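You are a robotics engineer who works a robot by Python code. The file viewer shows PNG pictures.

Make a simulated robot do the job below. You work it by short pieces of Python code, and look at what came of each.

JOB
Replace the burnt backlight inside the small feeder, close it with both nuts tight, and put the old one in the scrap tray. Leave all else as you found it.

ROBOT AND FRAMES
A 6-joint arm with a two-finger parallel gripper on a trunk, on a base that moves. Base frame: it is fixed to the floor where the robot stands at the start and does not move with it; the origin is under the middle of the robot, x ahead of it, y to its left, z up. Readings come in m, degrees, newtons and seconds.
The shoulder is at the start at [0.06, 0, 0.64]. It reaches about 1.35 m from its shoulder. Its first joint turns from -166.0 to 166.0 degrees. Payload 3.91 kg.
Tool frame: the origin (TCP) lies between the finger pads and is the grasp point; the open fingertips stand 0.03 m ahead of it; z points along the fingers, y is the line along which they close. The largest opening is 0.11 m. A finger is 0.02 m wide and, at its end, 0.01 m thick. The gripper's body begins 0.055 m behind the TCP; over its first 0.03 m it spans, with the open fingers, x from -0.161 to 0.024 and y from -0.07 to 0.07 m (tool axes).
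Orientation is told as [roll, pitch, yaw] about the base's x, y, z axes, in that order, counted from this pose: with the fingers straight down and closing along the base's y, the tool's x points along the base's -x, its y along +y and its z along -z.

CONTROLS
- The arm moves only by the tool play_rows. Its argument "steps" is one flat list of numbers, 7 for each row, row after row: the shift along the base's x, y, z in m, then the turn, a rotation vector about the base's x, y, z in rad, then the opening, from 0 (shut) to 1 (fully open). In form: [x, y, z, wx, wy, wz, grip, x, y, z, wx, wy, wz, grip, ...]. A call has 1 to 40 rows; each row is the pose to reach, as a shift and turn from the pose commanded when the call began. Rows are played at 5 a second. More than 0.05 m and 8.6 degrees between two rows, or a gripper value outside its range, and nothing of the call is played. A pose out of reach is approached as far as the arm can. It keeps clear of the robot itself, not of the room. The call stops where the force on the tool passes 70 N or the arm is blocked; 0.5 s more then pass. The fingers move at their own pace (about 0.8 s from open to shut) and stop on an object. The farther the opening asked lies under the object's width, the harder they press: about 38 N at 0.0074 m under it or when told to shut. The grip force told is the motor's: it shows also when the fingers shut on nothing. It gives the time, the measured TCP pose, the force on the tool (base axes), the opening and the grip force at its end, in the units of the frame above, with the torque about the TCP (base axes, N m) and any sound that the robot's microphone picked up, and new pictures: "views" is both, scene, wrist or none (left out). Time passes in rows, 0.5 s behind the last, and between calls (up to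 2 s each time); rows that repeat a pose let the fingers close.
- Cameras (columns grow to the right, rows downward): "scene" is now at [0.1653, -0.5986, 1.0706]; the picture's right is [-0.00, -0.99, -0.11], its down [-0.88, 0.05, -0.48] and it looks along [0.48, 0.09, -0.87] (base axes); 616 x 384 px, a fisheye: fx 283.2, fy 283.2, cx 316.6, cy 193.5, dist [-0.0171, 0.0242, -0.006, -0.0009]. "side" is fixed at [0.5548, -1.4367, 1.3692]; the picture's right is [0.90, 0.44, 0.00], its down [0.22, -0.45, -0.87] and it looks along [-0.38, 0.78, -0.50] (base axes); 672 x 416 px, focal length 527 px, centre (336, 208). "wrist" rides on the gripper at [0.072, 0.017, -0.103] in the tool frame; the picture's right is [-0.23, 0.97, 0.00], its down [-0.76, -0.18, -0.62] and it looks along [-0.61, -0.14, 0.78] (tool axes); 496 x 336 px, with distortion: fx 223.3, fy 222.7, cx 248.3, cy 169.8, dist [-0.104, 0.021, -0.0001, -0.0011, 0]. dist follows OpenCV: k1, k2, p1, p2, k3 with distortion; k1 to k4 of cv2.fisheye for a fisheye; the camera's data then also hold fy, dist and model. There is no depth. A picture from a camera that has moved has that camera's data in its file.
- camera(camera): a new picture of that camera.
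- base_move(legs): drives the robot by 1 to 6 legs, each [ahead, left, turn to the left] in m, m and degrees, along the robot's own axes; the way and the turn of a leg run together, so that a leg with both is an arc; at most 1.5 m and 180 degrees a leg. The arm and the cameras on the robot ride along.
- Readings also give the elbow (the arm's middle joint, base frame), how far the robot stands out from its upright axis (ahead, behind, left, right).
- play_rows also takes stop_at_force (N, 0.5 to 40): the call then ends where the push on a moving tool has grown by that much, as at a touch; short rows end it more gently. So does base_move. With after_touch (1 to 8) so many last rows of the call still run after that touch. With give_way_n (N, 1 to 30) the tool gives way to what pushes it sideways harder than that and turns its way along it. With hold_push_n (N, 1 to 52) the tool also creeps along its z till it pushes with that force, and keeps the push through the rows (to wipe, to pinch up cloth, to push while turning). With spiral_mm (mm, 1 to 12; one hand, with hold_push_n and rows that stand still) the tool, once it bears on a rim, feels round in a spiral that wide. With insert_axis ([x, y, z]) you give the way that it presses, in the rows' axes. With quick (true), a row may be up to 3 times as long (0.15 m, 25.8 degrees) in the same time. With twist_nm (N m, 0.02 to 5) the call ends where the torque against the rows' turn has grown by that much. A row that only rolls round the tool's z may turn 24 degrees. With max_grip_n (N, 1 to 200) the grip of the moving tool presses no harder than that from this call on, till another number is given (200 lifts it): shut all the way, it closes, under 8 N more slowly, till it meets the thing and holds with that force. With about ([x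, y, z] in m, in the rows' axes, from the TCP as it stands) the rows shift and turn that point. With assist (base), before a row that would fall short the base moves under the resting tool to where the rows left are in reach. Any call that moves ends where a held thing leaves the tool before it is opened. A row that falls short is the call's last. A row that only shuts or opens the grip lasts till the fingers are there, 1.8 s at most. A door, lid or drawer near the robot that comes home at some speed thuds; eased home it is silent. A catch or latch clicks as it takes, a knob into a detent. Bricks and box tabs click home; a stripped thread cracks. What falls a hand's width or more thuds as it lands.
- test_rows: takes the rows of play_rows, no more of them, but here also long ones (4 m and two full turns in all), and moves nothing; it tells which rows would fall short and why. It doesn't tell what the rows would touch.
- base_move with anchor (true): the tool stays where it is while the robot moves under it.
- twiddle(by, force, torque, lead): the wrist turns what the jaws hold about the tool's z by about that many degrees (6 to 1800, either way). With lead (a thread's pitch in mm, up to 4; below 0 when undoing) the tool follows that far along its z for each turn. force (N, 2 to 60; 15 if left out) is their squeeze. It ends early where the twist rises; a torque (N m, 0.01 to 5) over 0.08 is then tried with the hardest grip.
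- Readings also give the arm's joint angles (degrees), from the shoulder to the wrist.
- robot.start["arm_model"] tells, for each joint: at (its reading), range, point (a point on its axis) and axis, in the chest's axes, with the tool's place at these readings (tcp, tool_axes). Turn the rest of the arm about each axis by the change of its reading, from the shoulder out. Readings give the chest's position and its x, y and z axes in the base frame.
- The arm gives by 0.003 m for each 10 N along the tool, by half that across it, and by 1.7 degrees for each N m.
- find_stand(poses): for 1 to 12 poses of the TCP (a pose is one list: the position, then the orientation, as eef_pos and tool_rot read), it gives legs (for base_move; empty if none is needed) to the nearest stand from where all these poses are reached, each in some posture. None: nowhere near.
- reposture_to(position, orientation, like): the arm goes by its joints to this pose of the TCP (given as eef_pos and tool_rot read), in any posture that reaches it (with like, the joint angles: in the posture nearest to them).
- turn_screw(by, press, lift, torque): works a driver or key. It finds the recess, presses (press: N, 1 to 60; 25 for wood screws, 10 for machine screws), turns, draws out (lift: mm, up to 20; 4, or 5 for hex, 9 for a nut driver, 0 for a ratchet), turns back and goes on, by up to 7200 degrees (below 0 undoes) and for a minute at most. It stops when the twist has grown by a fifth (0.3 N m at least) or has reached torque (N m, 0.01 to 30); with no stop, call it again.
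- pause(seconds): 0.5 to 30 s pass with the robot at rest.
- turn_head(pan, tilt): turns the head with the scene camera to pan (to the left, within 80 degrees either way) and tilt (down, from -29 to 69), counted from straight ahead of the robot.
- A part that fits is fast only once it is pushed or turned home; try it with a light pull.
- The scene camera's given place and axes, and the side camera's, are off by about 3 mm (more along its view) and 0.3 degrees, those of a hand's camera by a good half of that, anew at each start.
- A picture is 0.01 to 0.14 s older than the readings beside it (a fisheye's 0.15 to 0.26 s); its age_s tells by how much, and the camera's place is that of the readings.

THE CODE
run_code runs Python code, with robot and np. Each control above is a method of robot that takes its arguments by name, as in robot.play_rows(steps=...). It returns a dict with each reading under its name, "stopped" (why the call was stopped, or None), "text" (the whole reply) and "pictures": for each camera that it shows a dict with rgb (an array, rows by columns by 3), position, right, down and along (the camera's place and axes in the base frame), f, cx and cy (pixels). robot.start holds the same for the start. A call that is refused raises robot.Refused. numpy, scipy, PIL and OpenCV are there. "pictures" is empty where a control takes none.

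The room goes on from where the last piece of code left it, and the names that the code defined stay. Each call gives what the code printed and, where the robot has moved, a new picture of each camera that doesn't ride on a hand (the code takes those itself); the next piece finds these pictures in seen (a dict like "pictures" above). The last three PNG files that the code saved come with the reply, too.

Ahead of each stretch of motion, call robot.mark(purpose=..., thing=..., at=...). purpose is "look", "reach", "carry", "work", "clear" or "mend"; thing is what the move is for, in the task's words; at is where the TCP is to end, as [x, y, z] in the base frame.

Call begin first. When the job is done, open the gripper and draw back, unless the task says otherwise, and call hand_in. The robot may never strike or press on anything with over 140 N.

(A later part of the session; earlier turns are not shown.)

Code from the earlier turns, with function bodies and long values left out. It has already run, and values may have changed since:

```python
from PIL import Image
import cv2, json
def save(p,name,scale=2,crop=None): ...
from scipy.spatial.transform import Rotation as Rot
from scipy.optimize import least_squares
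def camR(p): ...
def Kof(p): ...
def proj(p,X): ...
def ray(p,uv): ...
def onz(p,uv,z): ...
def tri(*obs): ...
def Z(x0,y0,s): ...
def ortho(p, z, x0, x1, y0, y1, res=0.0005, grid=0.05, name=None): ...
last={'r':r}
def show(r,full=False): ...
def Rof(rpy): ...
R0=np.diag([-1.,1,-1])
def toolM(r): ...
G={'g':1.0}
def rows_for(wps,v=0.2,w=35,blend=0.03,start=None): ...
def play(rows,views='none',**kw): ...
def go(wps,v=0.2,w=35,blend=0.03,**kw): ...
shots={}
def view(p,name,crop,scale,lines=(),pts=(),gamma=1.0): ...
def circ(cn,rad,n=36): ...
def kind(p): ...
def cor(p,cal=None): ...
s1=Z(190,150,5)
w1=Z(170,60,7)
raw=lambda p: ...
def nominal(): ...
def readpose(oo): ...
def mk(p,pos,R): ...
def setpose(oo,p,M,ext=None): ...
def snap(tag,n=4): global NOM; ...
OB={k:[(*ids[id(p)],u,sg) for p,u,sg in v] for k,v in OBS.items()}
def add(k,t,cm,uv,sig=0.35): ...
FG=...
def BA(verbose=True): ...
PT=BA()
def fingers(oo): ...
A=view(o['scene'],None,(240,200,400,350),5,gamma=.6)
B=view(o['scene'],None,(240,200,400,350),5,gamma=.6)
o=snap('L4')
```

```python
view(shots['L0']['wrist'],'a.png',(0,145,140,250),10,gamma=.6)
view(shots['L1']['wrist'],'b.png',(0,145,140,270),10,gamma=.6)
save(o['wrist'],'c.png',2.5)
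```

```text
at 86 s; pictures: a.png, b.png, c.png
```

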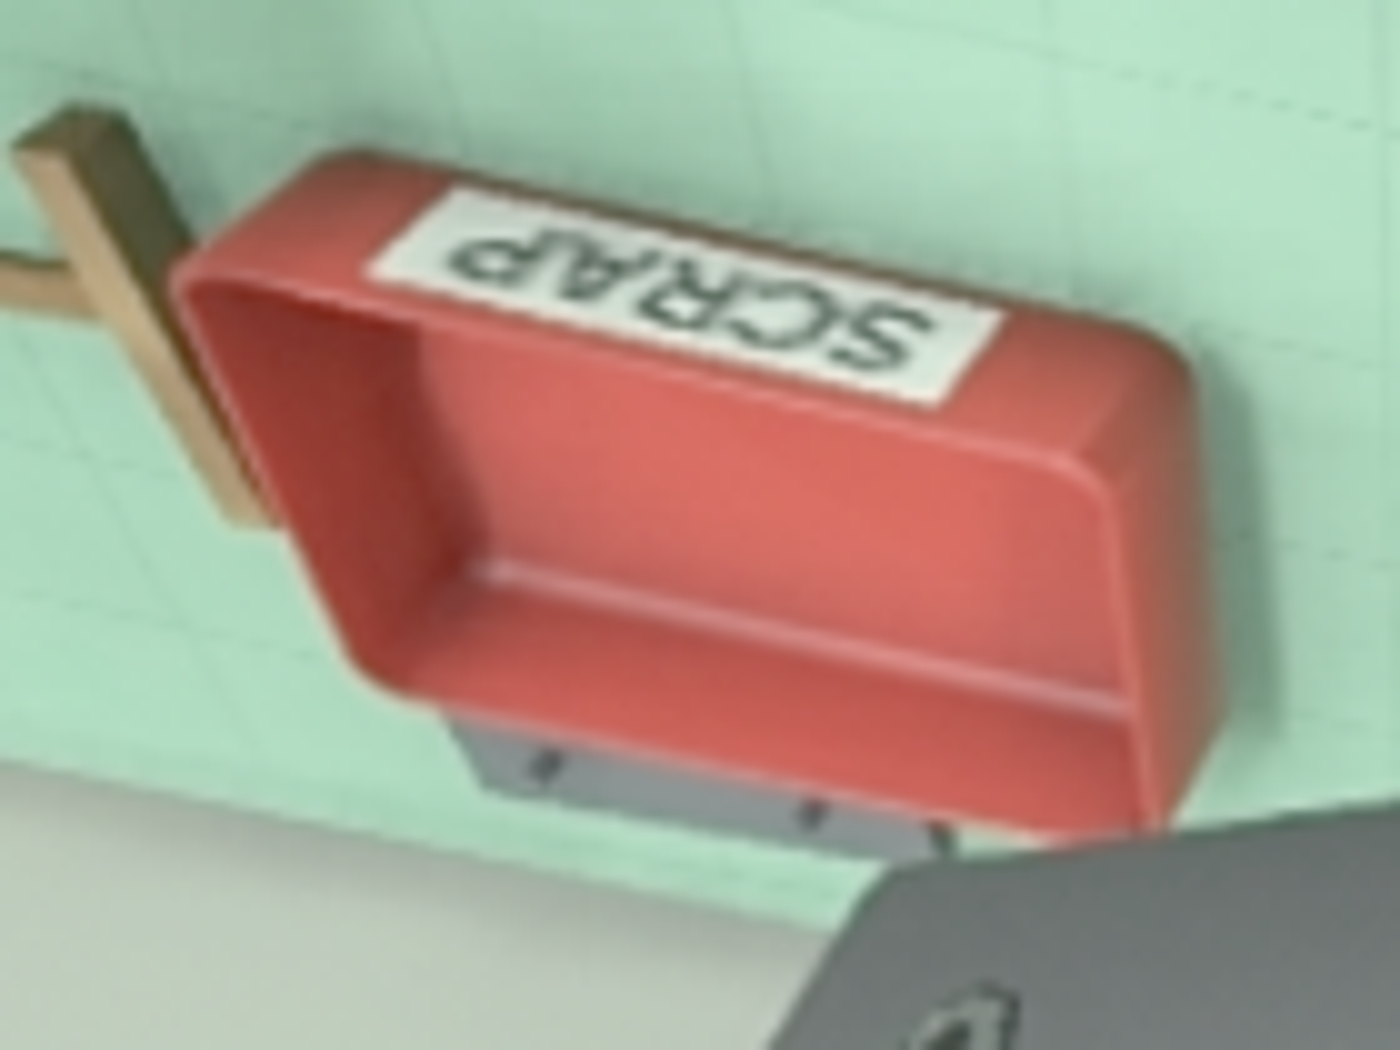

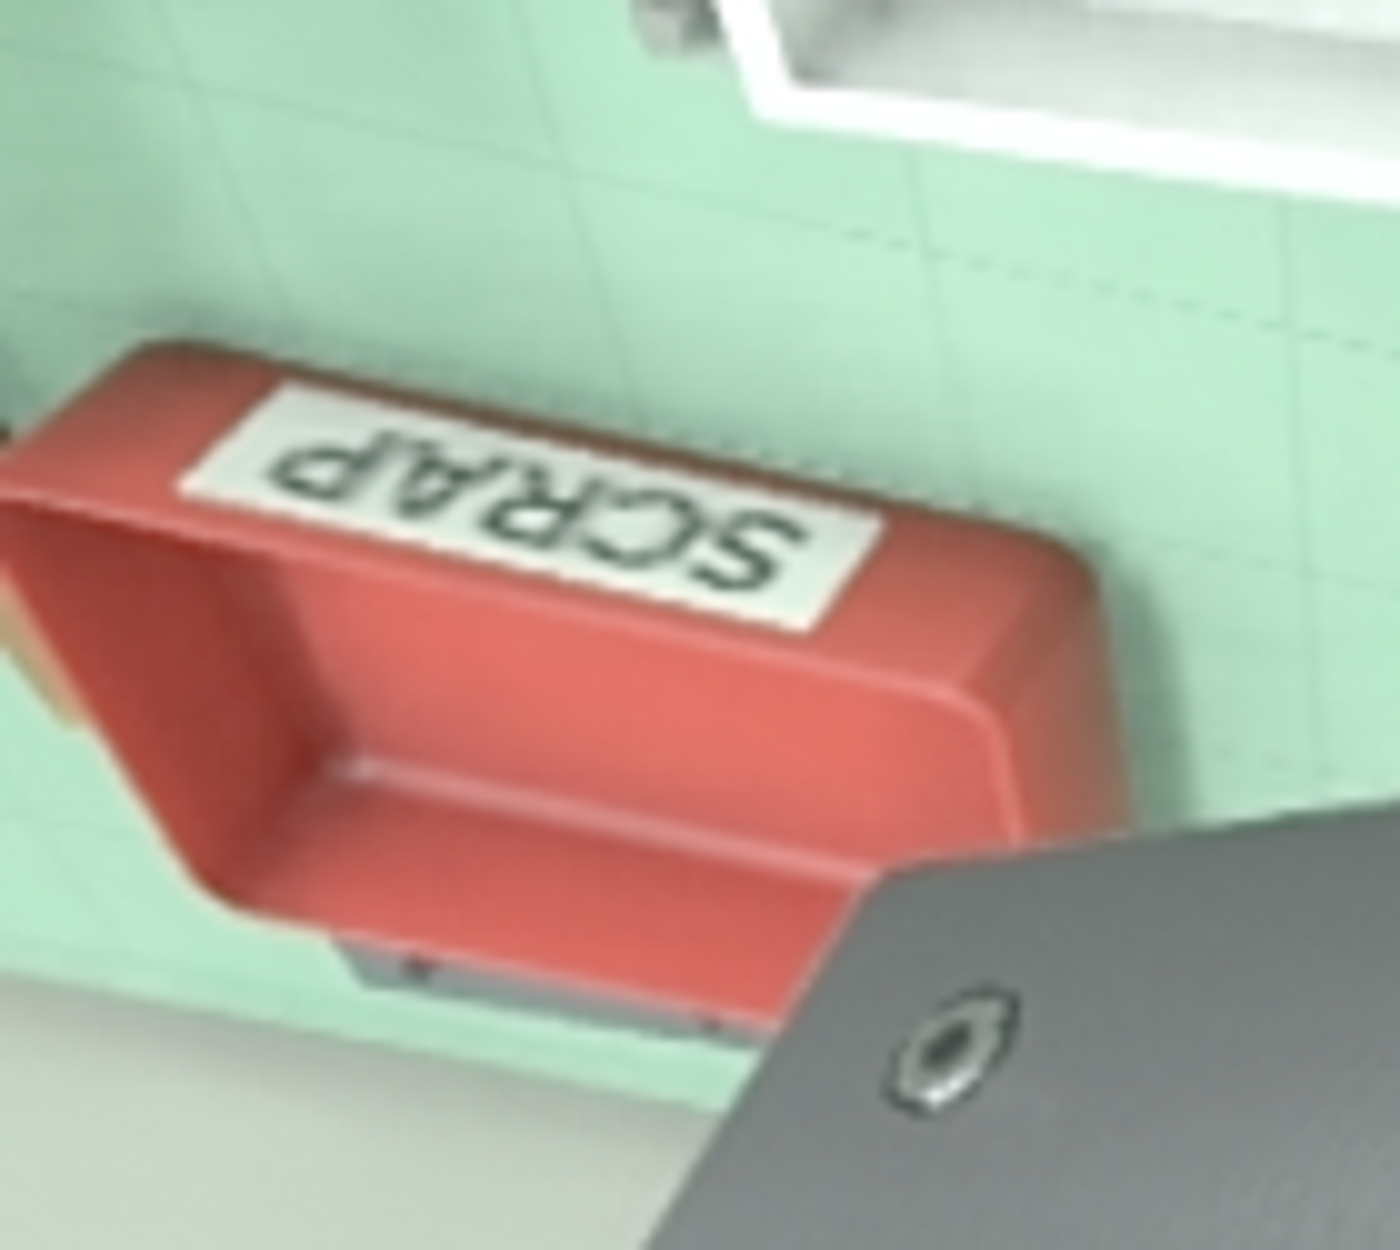

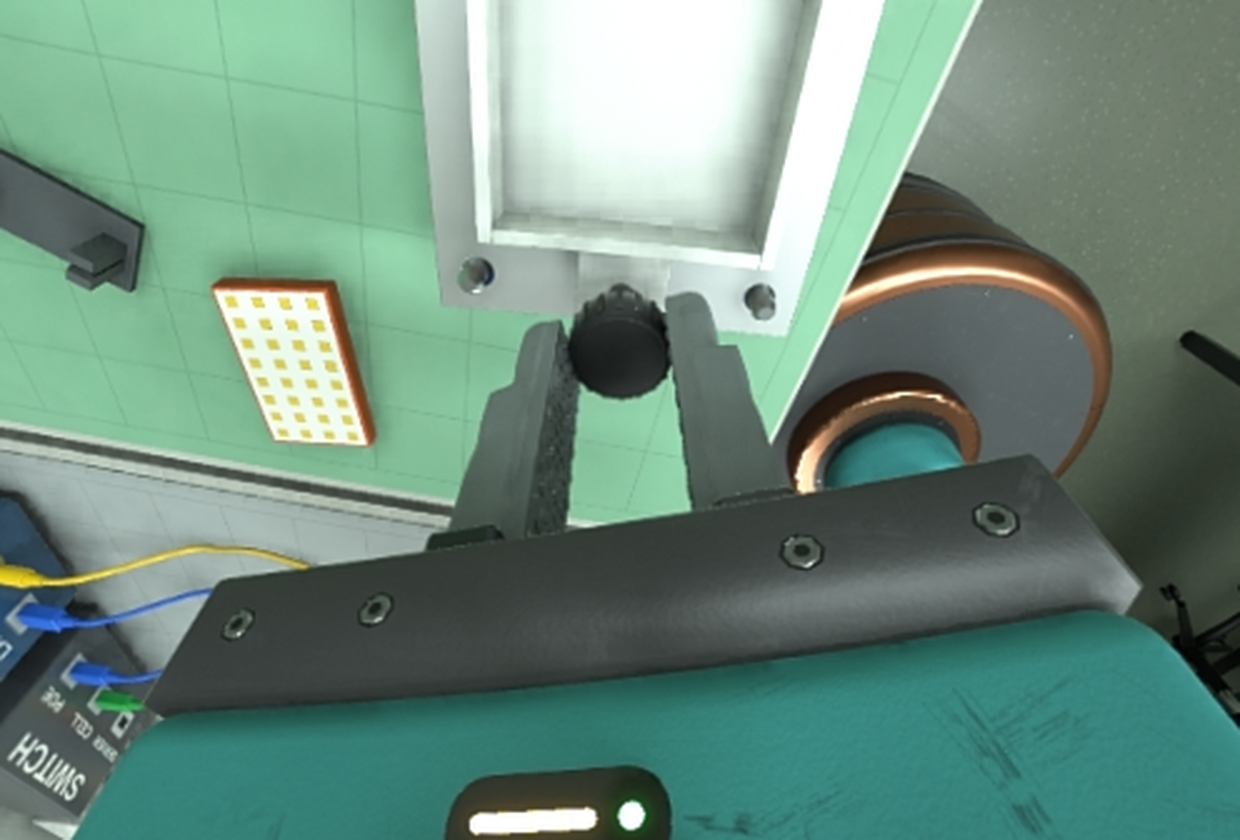

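```python
def leds(p,roi):
    im=np.asarray(p['rgb']).astype(float); x0,y0,x1,y1=roi; s=im[y0:y1,x0:x1]
    yel=(s[...,0]+s[...,1])/2-s[...,2]; m=((yel>38)&(s[...,0]>0.86*s[...,1])&(s[...,1]>0.85*s[...,0])&(s[...,1]>130)).astype(np.uint8)
    n,lab,st,cen=cv2.connectedComponentsWithStats(m); out=[]
    for i in range(1,n):
        if st[i,4]>=4:
            yy,xx=np.nonzero(lab==i); w=yel[yy,xx]-25; out.append([x0+(xx*w).sum()/w.sum(),y0+(yy*w).sum()/w.sum()])
    return np.array(out)
def addleds(t,cm,roi,z=0.812):
    uv=leds(shots[t][cm],roi); X=onz(shots[t][cm],uv,z); return uv,X
for t,cm,roi in [('L4','scene',(490,60,590,200)),('L4','wrist',(80,105,155,182)),('L0','wrist',(250,165,293,200)),('L1','wrist',(255,185,291,225))]:
    uv,X=addleds(t,cm,roi); print(t,cm,len(uv),X.min(0),X.max(0))
```

```text
L4 scene 32 [ 0.5854 -0.377   0.812 ] [ 0.6267 -0.2959  0.812 ]
L4 wrist 33 [ 0.5861 -0.3832  0.812 ] [ 0.6291 -0.2971  0.812 ]
L0 wrist 21 [ 0.5861 -0.3784  0.812 ] [ 0.6271 -0.3215  0.812 ]
L1 wrist 6 [ 0.5857 -0.3783  0.812 ] [ 0.5992 -0.3444  0.812 ]
at 86 s; pictures: none, as the robot has not moved
```

```python
for t,cm,roi,off in [('L4','scene',(490,60,590,200),(0.5856,-0.3768)),('L4','wrist',(80,105,155,182),(0.5865,-0.3778)),('L0','wrist',(250,165,293,200),(0.5863,-0.378))]:
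    uv,X=addleds(t,cm,roi); ij=(X[:,:2]-off)/[0.0136,0.01155]; n=0
    for u,k in zip(uv,ij):
        kk=np.round(k).astype(int)
        if np.abs(k-kk).max()<0.2 and 0<=kk[0]<4 and 0<=kk[1]<(4 if t=='L0' else 8) and kk[0] in(0,3) and kk[1] in (0,3,7): add('led%d%d'%tuple(kk),t,cm,u,0.2); n+=1
    print(n)
s3=Z(480,50,6); s4=Z(525,190,14)
add('newBL FL','L4','scene',s3(372,93),.5);add('newBL FR','L4','scene',s3(112,788),.5);add('newBL BR','L4','scene',s3(365,893),.5)
add('stand c2','L4','scene',s4(207,507),.5)
add('pin FL','L4','scene',s1(72,255));add('pin BL','L4','scene',s1(1113,540));add('pin FL','L4','wrist',w1(953,453),.5)
add('tray FL4','L4','scene',s1(58,633));add('tray FL4','L4','wrist',w1(972,336));add('plate BL4','L4','scene',s1(1252,372));add('plate BL4','L4','wrist',w1(44,433))
add('nutL4','L4','scene',s1(606,800),.8);add('nutL4','L4','wrist',w1(549,583),.6)
FG+=[('L4','scene',(-1,1),s1(385,607)),('L4','scene',(-1,-1),s1(822,605))][:0]
for k in('post1','post2'): OB.pop(k)
PT=BA()
o=shots['L4']; print('nut in tool',(PT['nutL4']-o['p'])@o['M'])
for top,uv in [('newBL FL',s3(322,87)),('newBL FR',s3(68,757))]:
    d=ray(o['scene'],uv); cp=o['scene']['position']; t=(PT[top]-cp)[:2]@d[:2]/(d[:2]@d[:2]); print('bottom',cp+t*d)
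```

```text
6
6
4
rms 0.5797329409953454 [[ 0.0014  0.0008  0.0015  0.003   0.0022  0.0026]
 [-0.0001 -0.0018  0.0009  0.0006  0.0067 -0.0001]
 [ 0.0005 -0.0003  0.0007  0.0003 -0.002  -0.0005]
 [-0.      0.0007 -0.0001 -0.0016 -0.0004 -0.0006]] fing [-0.0003  0.0007 -0.0002] {'L0': array([ 0.4435, -0.4177,  0.976 ]), 'L1': array([ 0.441 , -0.4216,  0.9323]), 'L4': array([ 0.4422, -0.4212,  0.9418])}
tray FL [ 0.4019 -0.4387  0.898 ] [[-0.4, 0.9], [-0.4, -0.1], [0.1, -0.0], [-0.0, -0.2], [-0.4, -0.0], [-0.7, 0.4]]
tray BL [ 0.4811 -0.4431  0.8978] [[0.8, -0.4], [0.4, 0.2], [0.1, -0.2], [-0.1, 0.1]]
tray BR [ 0.4757 -0.5517  0.8987] [[0.2, -0.3], [-0.5, -0.1], [0.1, -0.0], [0.1, -0.1]]
tray FR [ 0.3967 -0.548   0.8983] [[-0.0, 0.2], [0.4, -0.2], [-0.3, -0.1], [-0.3, 0.1]]
plate BR [ 0.4955 -0.5896  0.866 ] [[0.1, -0.2], [0.6, 0.0], [-0.0, 0.0], [0.0, -0.2]]
plate FR [ 0.3724 -0.5843  0.867 ] [[-0.0, -0.1], [-0.1, 0.1]]
newBL FL [ 0.5775 -0.2892  0.8113] [[-0.0, 0.5], [-0.4, 0.2], [0.2, 0.1]]
base BR [ 0.498  -0.5927  0.8166] [[-0.2, -0.2], [-0.2, 0.3]]
table corner [ 0.3665 -0.2009  0.7999] [[-0.3, 0.3], [0.1, -0.1], [-0.1, 0.0], [-0.3, 0.1]]
stand c2 [ 0.6637 -0.4107  0.8043] [[0.2, 0.1], [0.1, -0.3], [-0.0, -0.0]]
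stand c3 [ 0.7298 -0.4526  0.8052] [[-0.2, -0.3], [-0.1, 0.2]]
plate BL [ 0.5051 -0.4067  0.8654] [[0.0, -0.0], [-0.0, -0.2], [0.1, 0.1]]
plate FL [ 0.3821 -0.4009  0.8663] [[-0.0, -0.0], [-0.0, -0.0]]
pin BL [ 0.4905 -0.4201  0.8789] [[-0.1, -0.1], [-0.0, 0.1], [-0.0, -0.5], [0.0, 0.1]]
pin BR [ 0.4827 -0.5758  0.8783] [[-0.0, -0.0], [-0.0, 0.0]]
pin FL [ 0.3946 -0.4152  0.8785] [[-0.5, 0.1], [-0.4, -0.3], [0.1, 0.0], [0.3, -0.0], [0.8, 0.6]]
foot [ 0.5404 -0.7139  0.8035] [[-0.4, -0.0], [0.4, -0.3], [0.0, 0.6], [-0.1, -0.2]]
newBL FR [ 0.5767 -0.3843  0.8123] [[0.2, -0.6], [-0.0, 0.2], [0.2, 0.2]]
newBL BR [ 0.6333 -0.3843  0.8125] [[-0.2, 0.3], [-0.0, -0.1], [-0.1, -0.1]]
nutL [ 0.4427 -0.4214  0.9101] [[0.1, 0.2], [0.1, -0.1], [-0.3, 0.1], [-0.4, -0.1]]
nutR [ 0.4354 -0.5691  0.9112] [[0.2, -0.2], [0.3, 0.1]]
earL B [ 0.4575 -0.4095  0.884 ] [[0.1, 0.0], [-0.1, -0.0]]
earL F [ 0.4294 -0.4082  0.8812] [[-0.7, -0.1], [-0.8, 0.3], [-0.2, -0.4]]
led07 [ 0.5874 -0.2958  0.8104] [[0.0, -0.0], [0.0, -0.0]]
led37 [ 0.6279 -0.2962  0.8108] [[-0.1, 0.0], [-0.1, 0.1]]
led03 [ 0.5868 -0.3424  0.8107] [[0.0, -0.0], [0.0, -0.0], [0.0, 0.0]]
led33 [ 0.6275 -0.3426  0.8109] [[-0.0, -0.0], [0.0, 0.0], [-0.0, 0.1]]
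led00 [ 0.5865 -0.3773  0.8109] [[0.1, 0.0], [0.1, -0.1], [0.1, 0.0]]
led30 [ 0.6272 -0.3774  0.811 ] [[-0.0, -0.0], [0.0, 0.0], [-0.1, 0.0]]
tray FL4 [ 0.4013 -0.4381  0.8983] [[0.2, 0.0], [0.8, 0.1]]
plate BL4 [ 0.5057 -0.4062  0.8649] [[0.2, 0.0], [0.4, -0.2]]
nutL4 [ 0.4419 -0.4202  0.9191] [[0.4, 0.0], [0.6, -0.1]]
nut in tool [-0.0012  0.0003  0.0227]
bottom [ 0.5774 -0.2891  0.8015]
bottom [ 0.5767 -0.3845  0.8013]
at 86 s; pictures: none, as the robot has not moved
```

```python
def est():
    oo=list(shots.values())[-1]
    if oo['r'] is last['r']: return {'eef_pos':oo['p'],'tool_rot':Rot.from_matrix(oo['M']@R0).as_euler('xyz',degrees=True)}
    return last['r']
def go(wps,v=0.2,w=35,blend=0.03,**kw): return play(rows_for(wps,v,w,blend,est()),**kw)
def down(dist,step=0.001,f=3,dxy=(0,0),**kw):
    n=int(round(dist/step)); return play([[dxy[0]*min(1,i/3),dxy[1]*min(1,i/3),-step*i,0,0,0,G['g']] for i in range(1,n+1)],stop_at_force=f,**kw)
G['g']=0.0
robot.mark(purpose='carry',thing='left nut',at=[0.45,-0.285,0.852])
go([([0.4424,-0.4212,0.975],100,0),([0.45,-0.33,0.955],97,0),([0.45,-0.285,0.90],95,0),([0.45,-0.285,0.858],95,0)],v=0.12,blend=0.02,max_grip_n=20)
down(0.011,f=2.5)
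o=snap('PL'); view(o['scene'],'a.png',(190,150,450,384),4,gamma=.6)
view(o['wrist'],'b.png',(170,60,330,220),5,gamma=.7);
```

```text
{'clock': 88.8, 'eef_pos': [0.4489, -0.2844, 0.8595], 'tool_rot': [0.1, 0.2, 95.3], 'force': [-0.8, 0.3, 0.9], 'torque': [0.01, 0.01, 0.01], 'opening': 0.0258, 'grasp_force': 17.9, 'stopped': None} q [36.2, -8.5, 0.0, 121.2, -0.2, 67.2, -131.5]
  >> joints allow a turn about the tool's z of: [300.0, -40.0]
{'clock': 91.2, 'eef_pos': [0.4495, -0.2854, 0.8515], 'tool_rot': [0.1, 0.1, 95.3], 'force': [0.0, 0.0, 1.1], 'torque': [0.01, -0.03, 0.0], 'opening': 0.0258, 'grasp_force': 18.5, 'stopped': "stopped in row 9: the force on the tool changed by as much as was asked; the commanded pose now lies on the row's line, as far along as the tool got"} q [36.2, -8.3, 0.0, 121.8, -0.1, 66.4, -131.5]
  >> joints allow a turn about the tool's z of: [300.0, -40.0]
  >> stopped in row 9: the force on the tool changed by as much as was asked; the commanded pose now lies on the row's line, as far along as the tool got
pose [ 0.4493 -0.2855  0.851 ] [ 0.1031  0.099  95.3657]
at 91 s; pictures: scene, side, a.png, b.png
```

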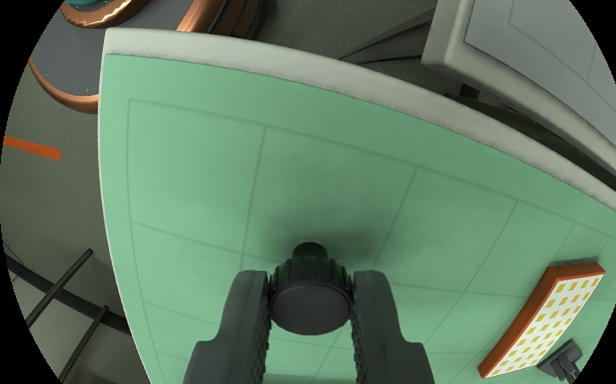

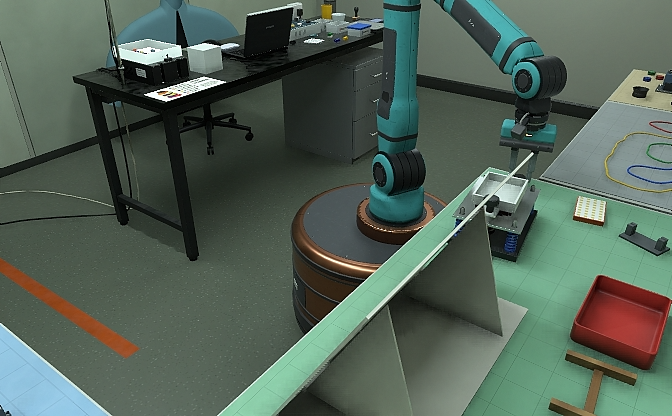

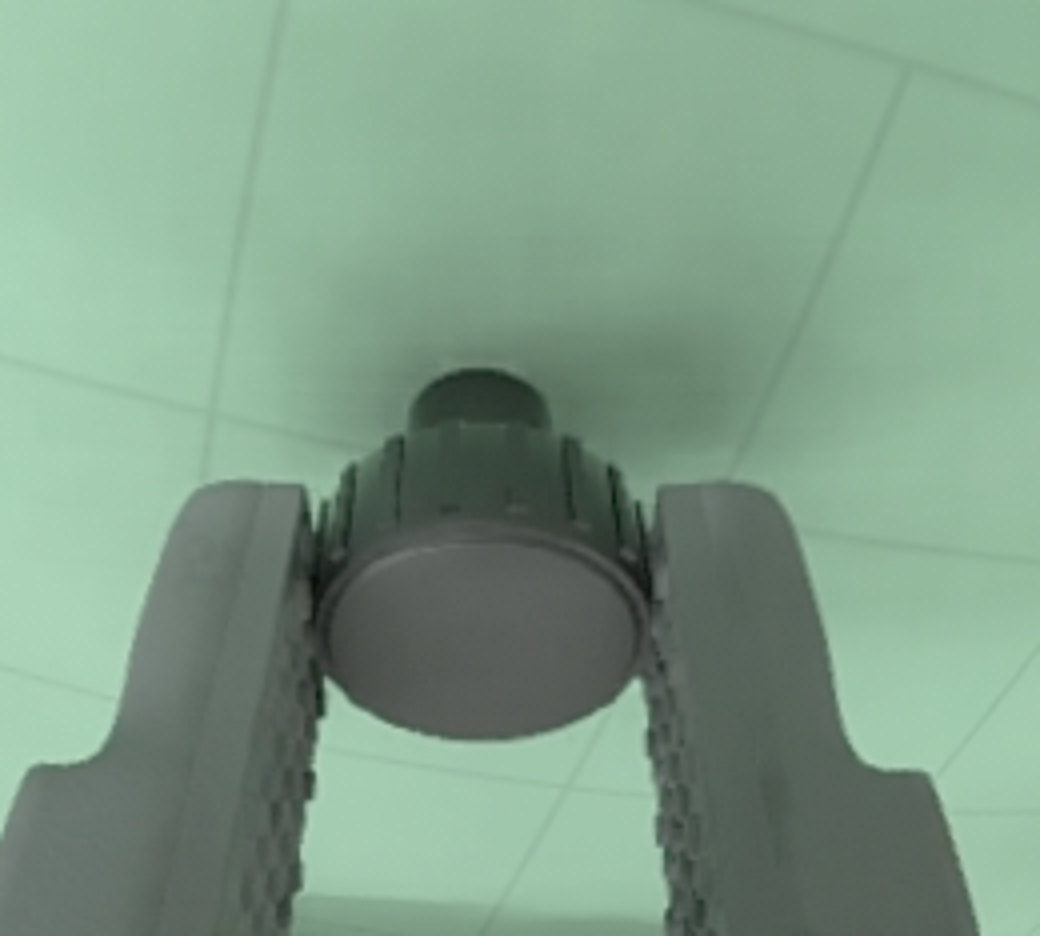

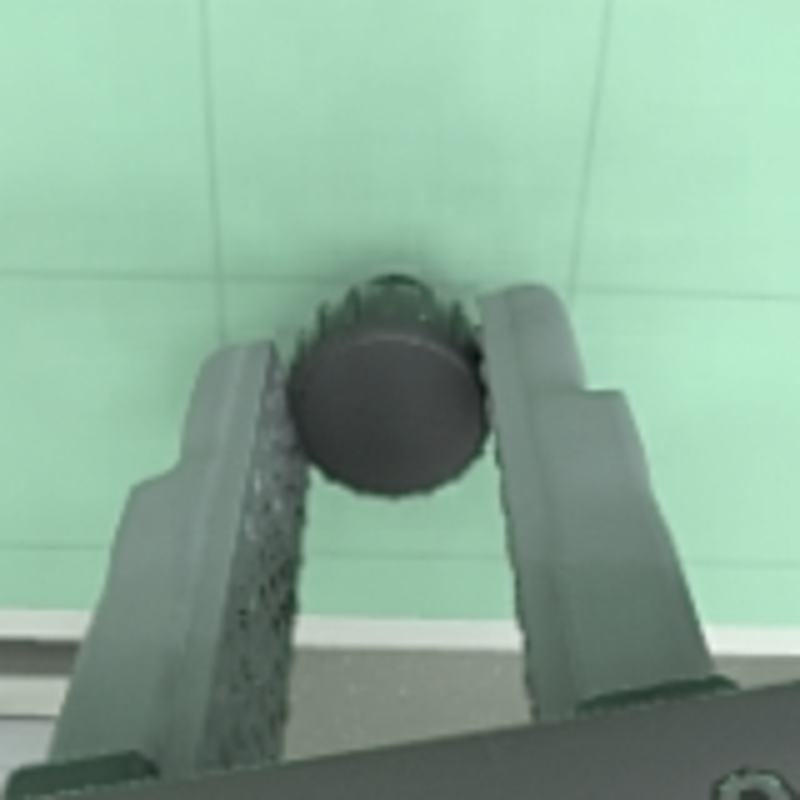

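```python
parkL=shots['PL']['p']+shots['PL']['M']@[-0.0012,0.0003,0.0227]
robot.mark(purpose='clear',thing='left nut',at=[0.449,-0.2855,0.88])
play([[0,0,0,0,0,0,0.29],[0,0,0,0,0,0,0.36]])
robot.mark(purpose='reach',thing='right nut',at=[0.4354,-0.569,0.952])
go([([0.4493,-0.2855,0.885],93,0.37),([0.447,-0.32,0.97],65,0.37),([0.4354,-0.569,0.985],-28,0.37),([0.4354,-0.569,0.952],-35,0.37)],v=0.15,w=38,blend=0.03)
o=snap('R0'); view(o['scene'],'a.png',(190,150,450,384),5,[circ(PT['nutR'],.0117)],gamma=.6)
view(o['wrist'],'b.png',(170,60,330,220),7,[circ(PT['nutR'],.0117)],gamma=.7);
view(o['side'],'c.png',(420,0,672,280),4);
```

```text
{'clock': 92.4, 'eef_pos': [0.4499, -0.2855, 0.851], 'tool_rot': [0.1, 0.1, 95.2], 'force': [-0.4, -0.2, 0.4], 'torque': [0.02, 0.01, 0.0], 'opening': 0.0399, 'grasp_force': 0.1, 'stopped': None} q [36.2, -8.2, 0.0, 121.7, -0.2, 66.4, -131.4]
  >> mean force: [0.17, -0.2, 0.35]
  >> joints allow a turn about the tool's z of: [300.0, -40.0]
{'clock': 97.0, 'eef_pos': [0.4359, -0.5698, 0.9517], 'tool_rot': [0.1, 0.3, -35.2], 'force': [-0.6, 0.8, -0.5], 'torque': [-0.03, -0.01, 0.02], 'opening': 0.0399, 'grasp_force': 0.1, 'stopped': None} q [56.7, 8.5, 0.0, 92.5, 0.0, 79.1, -21.4]
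  >> joints allow a turn about the tool's z of: [190.0, -150.0]
pose [ 0.4359 -0.5697  0.9521] [  0.1147   0.2921 -35.2144]
at 97 s; pictures: scene, side, a.png, b.png, c.png
```

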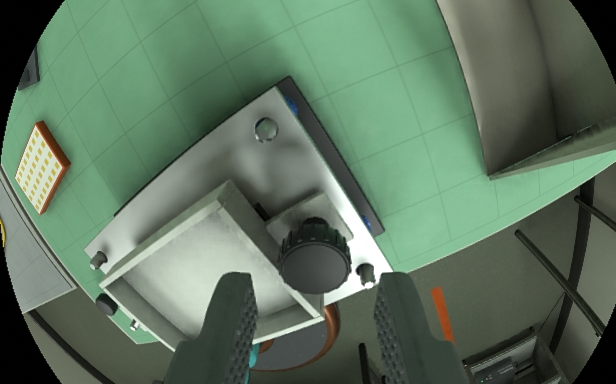

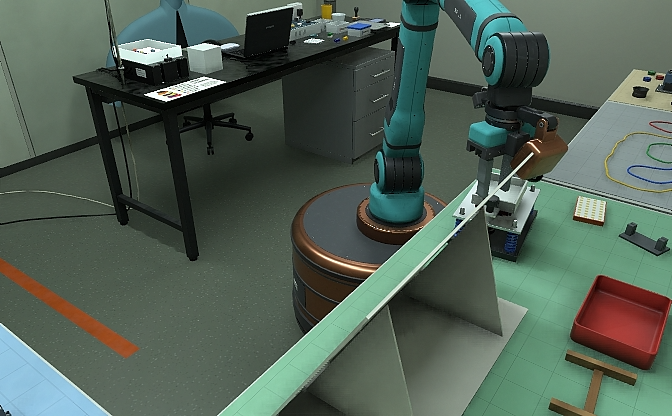

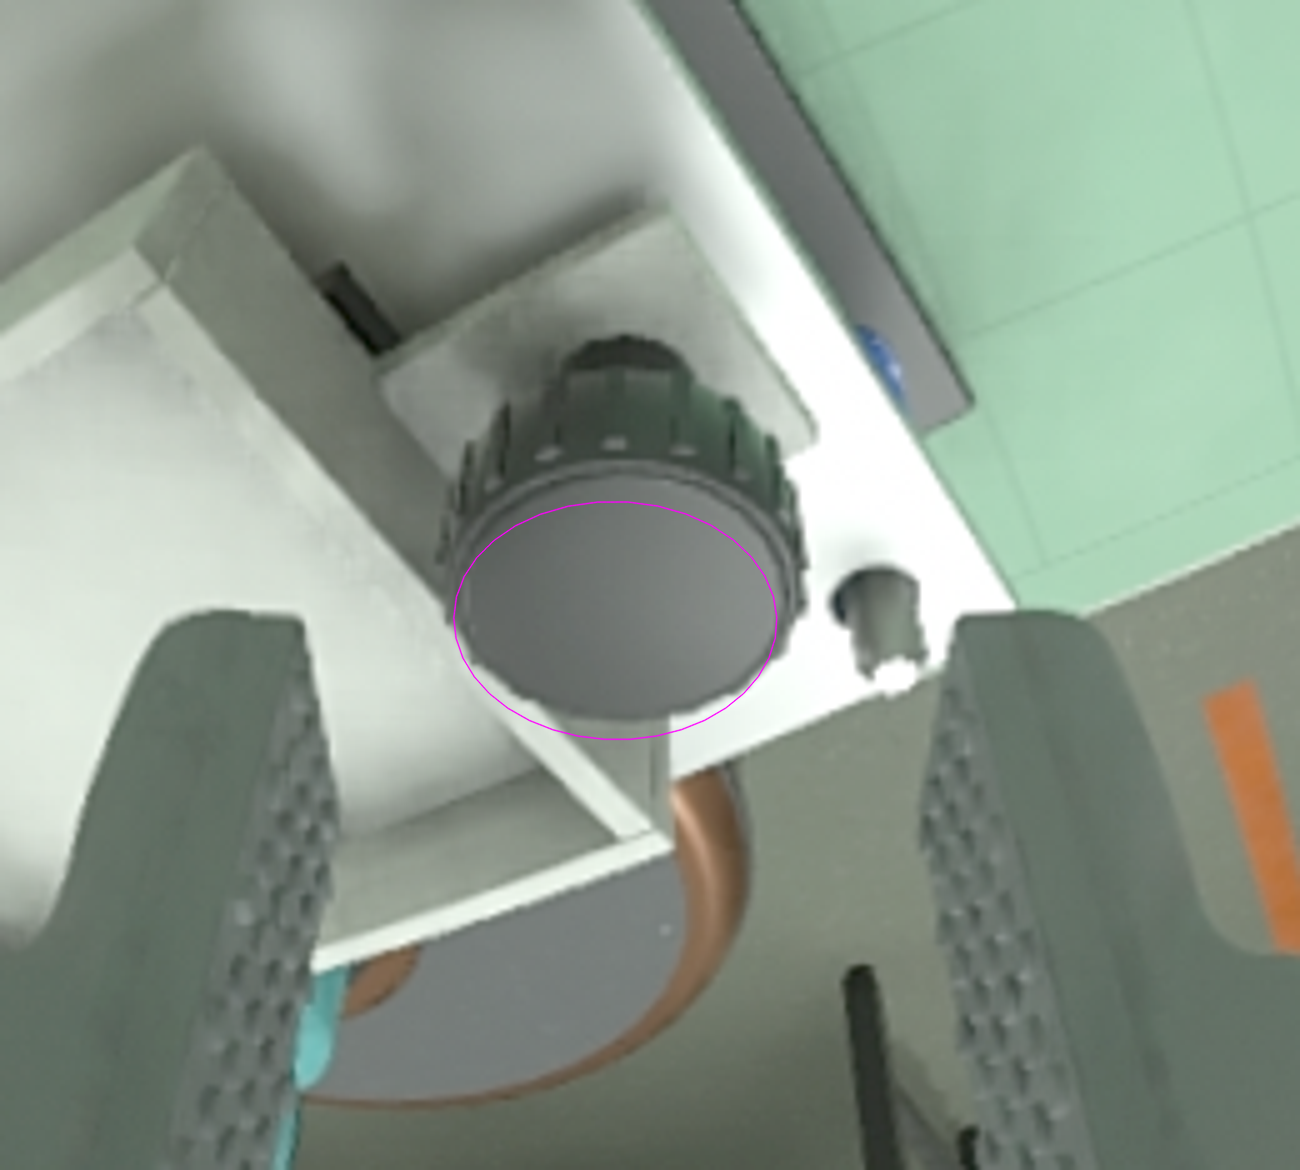

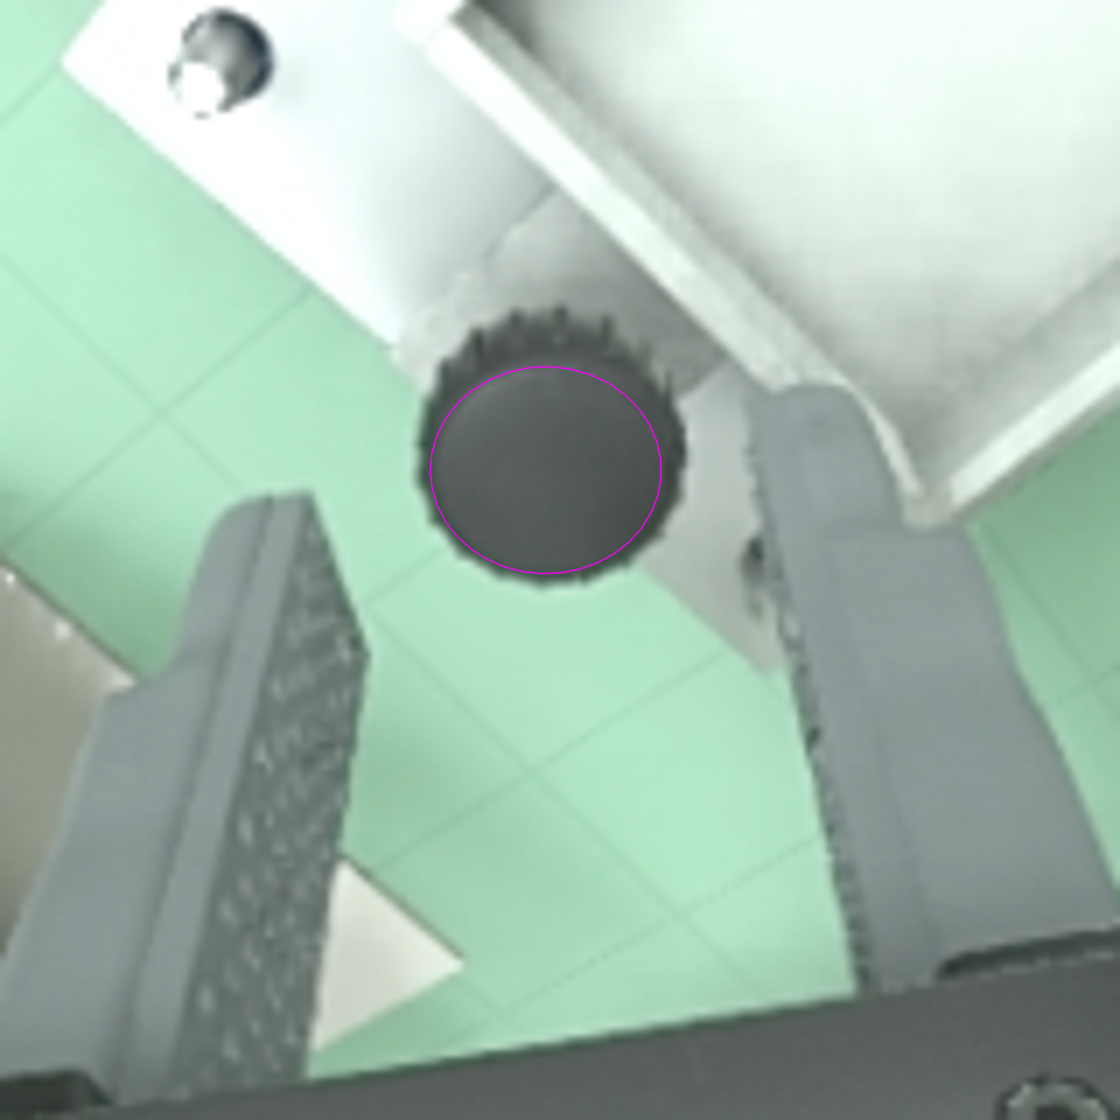

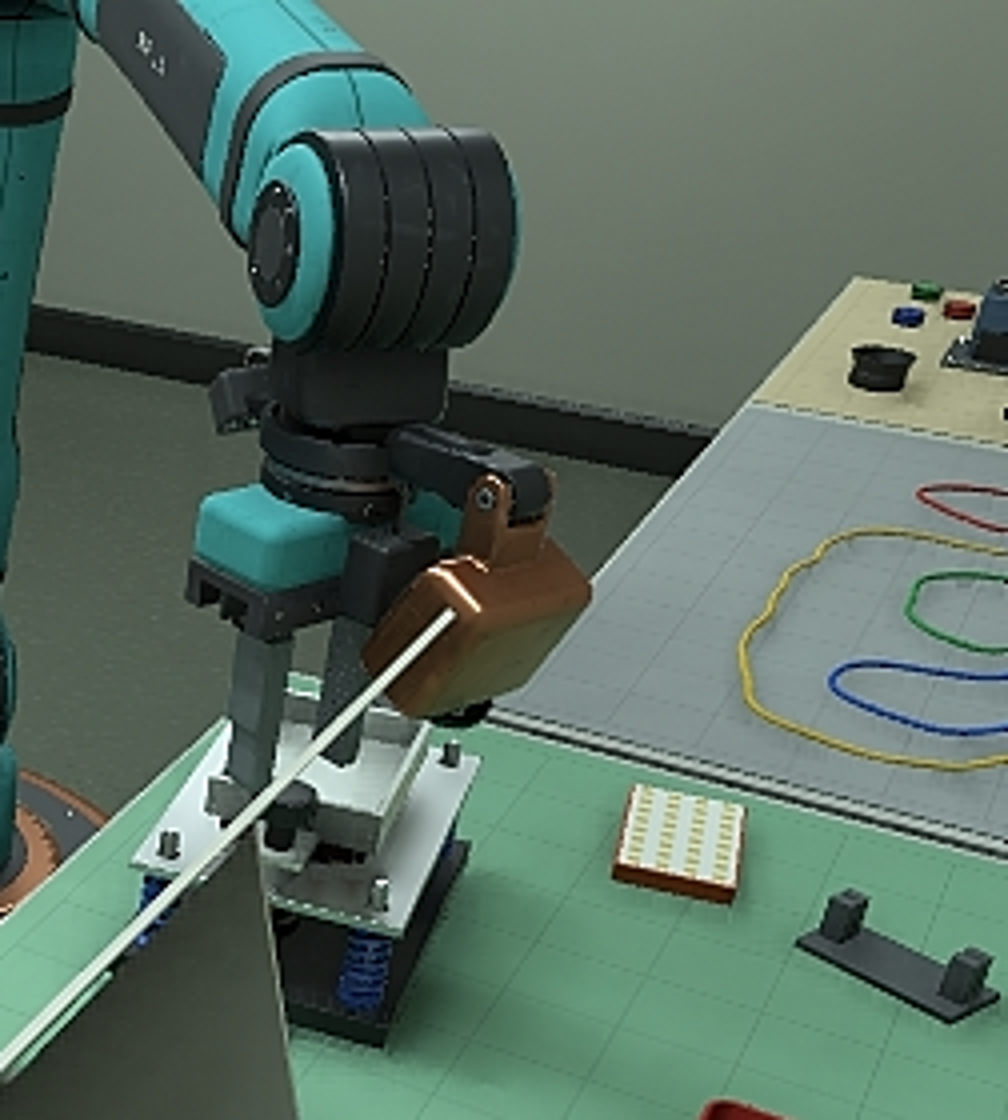

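```python
def nuttop(oo,us,uw,rad=.0117):
    def res(X):
        out=[]
        for cm,u in(('scene',us),('wrist',uw)):
            q=proj(oo[cm],circ(X,rad,72)); out+=list((q.min(0)+q.max(0))/2-u)
        return out
    s=least_squares(res,tri((oo['scene'],us),(oo['wrist'],uw))[0],x_scale=.001); print('nut',s.x,'rel',s.x-oo['p'],'tool',(s.x-oo['p'])@oo['M'],'res',s.fun); return s.x
nR=nuttop(o,s1(624,593),w1(550,473))
Mz=o['M'][:,2]
for rows in ([[0,0,0.00006*i,0,0,np.radians(22*i),0] for i in range(1,7)],[[0,0,0,0,0,np.radians(22*i),0] for i in range(1,7)]):
    print(robot.test_rows(steps=np.ravel(rows).tolist())['text'])
```

```text
nut [ 0.4361 -0.5702  0.9095] rel [ 0.0002 -0.0005 -0.0426] tool [-0.0007 -0.0004  0.0426] res [-0.4365 -0.0513 -0.8529  0.1269]
every row is in reach
every row is in reach
at 97 s; pictures: scene, side
```

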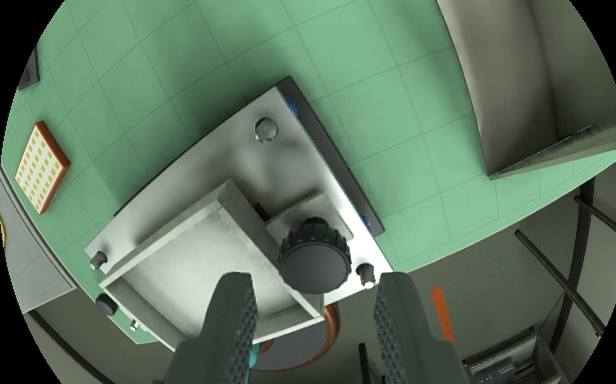

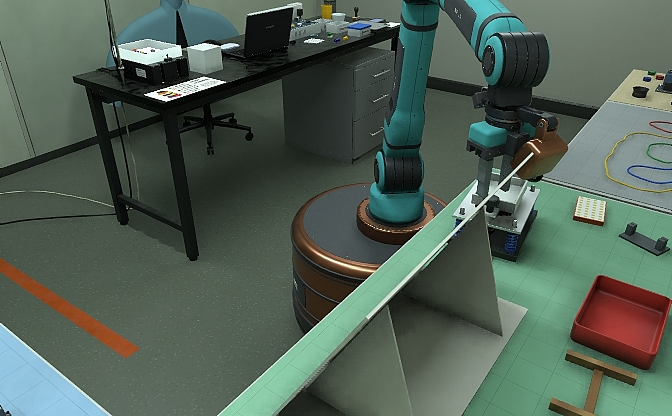

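```python
robot.mark(purpose='reach',thing='right nut',at=[0.4361,-0.5701,0.9303])
go([([0.4361,-0.5701,0.9303],-35.2,0.33)],v=0.05)
robot.mark(purpose='work',thing='right nut',at=[0.4361,-0.5701,0.935])
prof=np.cumsum([12,22,23,23,23,23,18])  # 144 degrees
def stroke(sign,z0=0.,a0=0.,prof=prof):
    return [[0,0,z0+sign*a_/360*0.001,0,0,np.radians(a0+sign*a_),0] for a_ in prof]
try:
    play([[0,0,0,0,0,0,0]]+stroke(1),max_grip_n=25)
except robot.Refused as e: print('refused',e)
o=snap('R1'); view(o['scene'],'a.png',(190,150,450,384),4,gamma=.6)
view(o['side'],'c.png',(420,0,672,280),3);
```

```text
{'clock': 98.3, 'eef_pos': [0.4357, -0.5691, 0.9302], 'tool_rot': [-0.4, -0.1, -35.3], 'force': [-0.2, 0.1, -0.6], 'torque': [0.01, -0.02, 0.03], 'opening': 0.037, 'grasp_force': 0.1, 'stopped': None} q [56.5, 8.6, 0.0, 94.7, -0.4, 76.3, -21.2]
  >> joints allow a turn about the tool's z of: [190.0, -150.0]
{'clock': 100.8, 'eef_pos': [0.4352, -0.5688, 0.9301], 'tool_rot': [-0.4, -0.2, 109.1], 'force': [0.2, 0.9, 0.5], 'torque': [-0.02, -0.02, -0.01], 'opening': 0.0253, 'grasp_force': 22.5, 'stopped': None} q [56.8, 8.7, 0.0, 94.6, 0.5, 76.6, -166.0]
  >> joints allow a turn about the tool's z of: [330.0, 0.0]
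pose [ 0.4354 -0.5692  0.9301] [ -0.3808  -0.2473 109.1143]
at 101 s; pictures: scene, side, a.png, c.png
```

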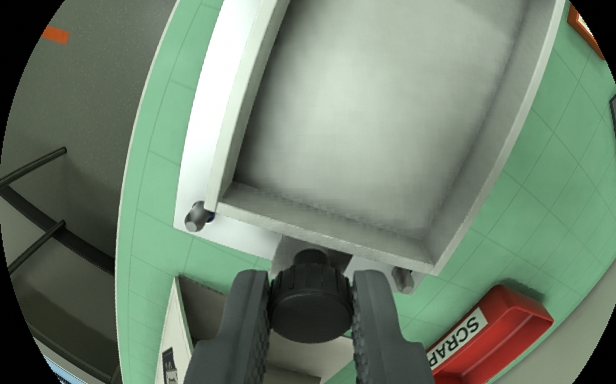

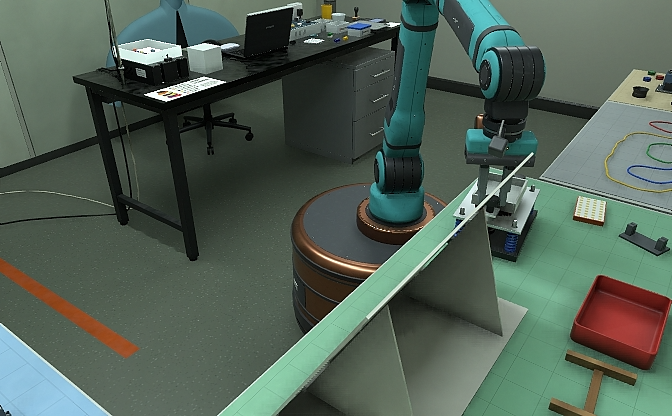

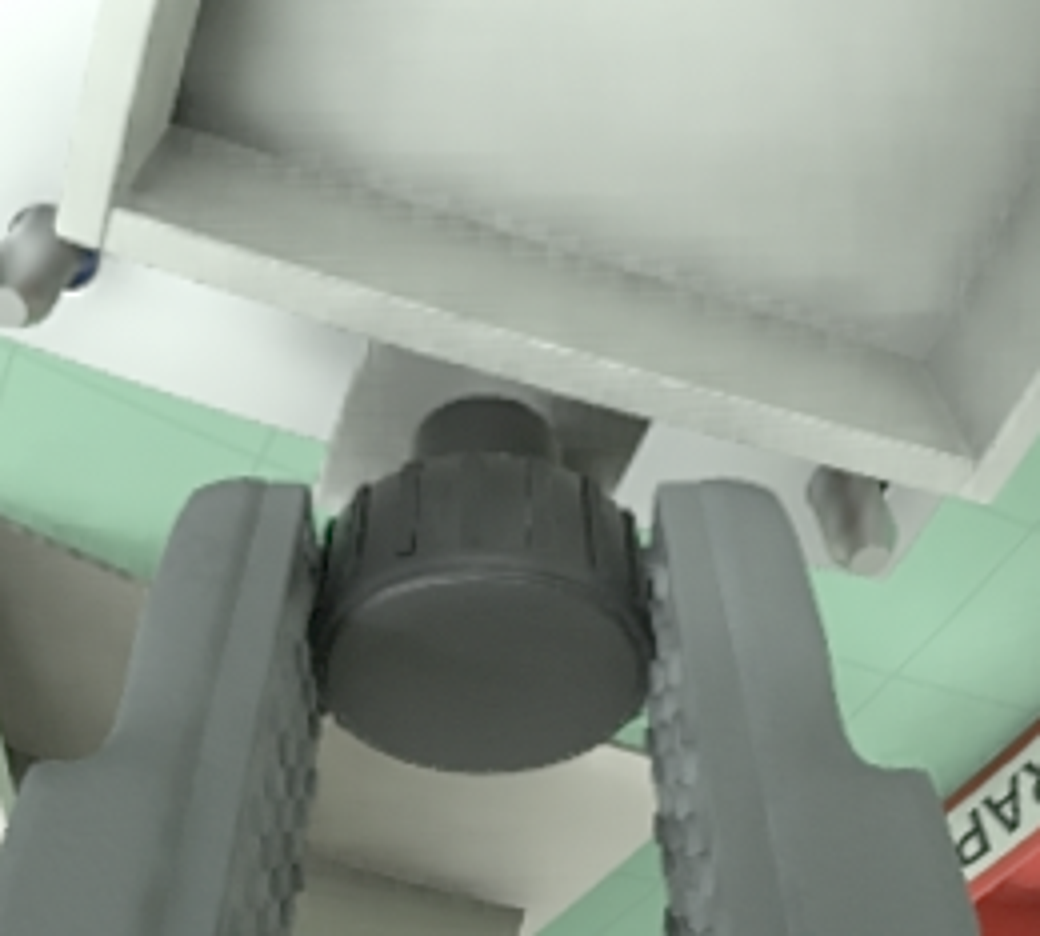

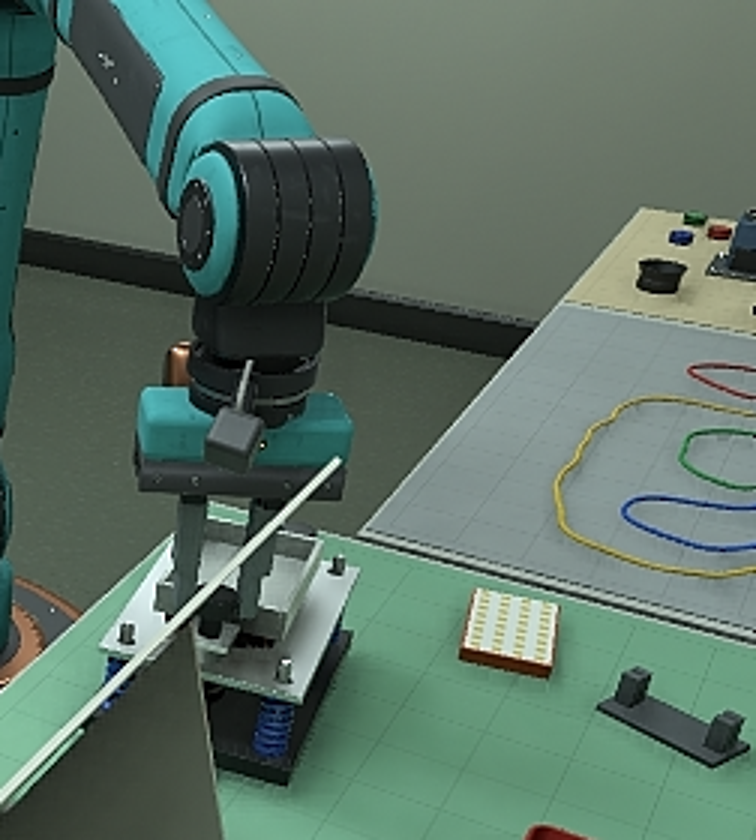

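```python
def cycle(sign,prof=prof,go_=0.32):
    A=prof[-1]
    rows=[[0,0,0,0,0,0,go_]]+[[0,0,0,0,0,np.radians(-sign*a_),go_] for a_ in prof]+[[0,0,0,0,0,np.radians(-sign*A),0]]
    return rows+stroke(sign,0,-sign*A,prof)
ims=[]
for i in range(10):
    r=robot.play_rows(steps=np.ravel(cycle(1)).astype(float).tolist(),max_grip_n=18); last['r']=r; G['g']=0
    print(i+2,r['clock'],r['eef_pos'],r['tool_rot'],r['force'],r['torque'],r['opening'],r['stopped'],[l for l in r['text'].splitlines() if 'sound' in l or 'heard' in l])
    if r['stopped'] or np.linalg.norm(r['force'])>7 or r['opening']<0.023: break
o=snap('R2'); view(o['scene'],'a.png',(190,150,450,384),4,gamma=.6)
Image.fromarray(np.hstack([view(shots[t]['wrist'],None,(170,60,330,220),5,gamma=.7) for t in('R1','R2')])).save('b.png')
```

```text
2 105.8 [0.436, -0.5698, 0.9311] [-0.3, -0.1, 109.0] [-1.0, -0.1, 1.2] [0.0, -0.03, 0.02] 0.026 None []
3 110.5 [0.4355, -0.5695, 0.9306] [-0.4, 0.0, 108.9] [0.1, -1.8, -0.7] [-0.02, -0.02, -0.02] 0.0257 None []
4 115.8 [0.4352, -0.5687, 0.9325] [-0.5, -0.1, 108.9] [0.7, -0.3, 1.9] [-0.03, -0.02, -0.01] 0.0256 None []
5 120.5 [0.4353, -0.569, 0.933] [-0.2, -0.1, 109.0] [-0.4, -4.3, 0.8] [0.03, -0.01, -0.04] 0.0257 None []
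6 125.6 [0.436, -0.57, 0.9323] [-0.3, -0.2, 109.0] [-1.4, -4.6, 0.5] [-0.23, 0.01, -0.01] 0.0254 None []
7 130.8 [0.4359, -0.5705, 0.933] [-0.3, -0.1, 109.0] [-0.6, -4.2, 1.2] [-0.05, 0.06, -0.01] 0.0259 None []
8 136.2 [0.4358, -0.5704, 0.9333] [-0.3, 0.0, 109.1] [-0.3, -5.5, 2.2] [-0.08, 0.0, -0.01] 0.0256 None []
9 141.3 [0.4363, -0.57, 0.9331] [-0.2, -0.1, 108.9] [-2.5, -0.3, 1.4] [-0.05, 0.05, -0.02] 0.0257 None []
10 146.3 [0.4359, -0.5701, 0.9335] [-0.2, 0.0, 109.0] [-0.3, -1.9, -0.2] [-0.07, 0.0, -0.05] 0.0258 None []
11 150.8 [0.4361, -0.5692, 0.9338] [-0.4, -0.4, 109.1] [-0.3, 0.3, 0.8] [0.0, 0.0, -0.01] 0.0255 None []
pose [ 0.4358 -0.5692  0.9343] [ -0.3849  -0.435  109.1355]
at 151 s; pictures: scene, side, a.png, b.png
```

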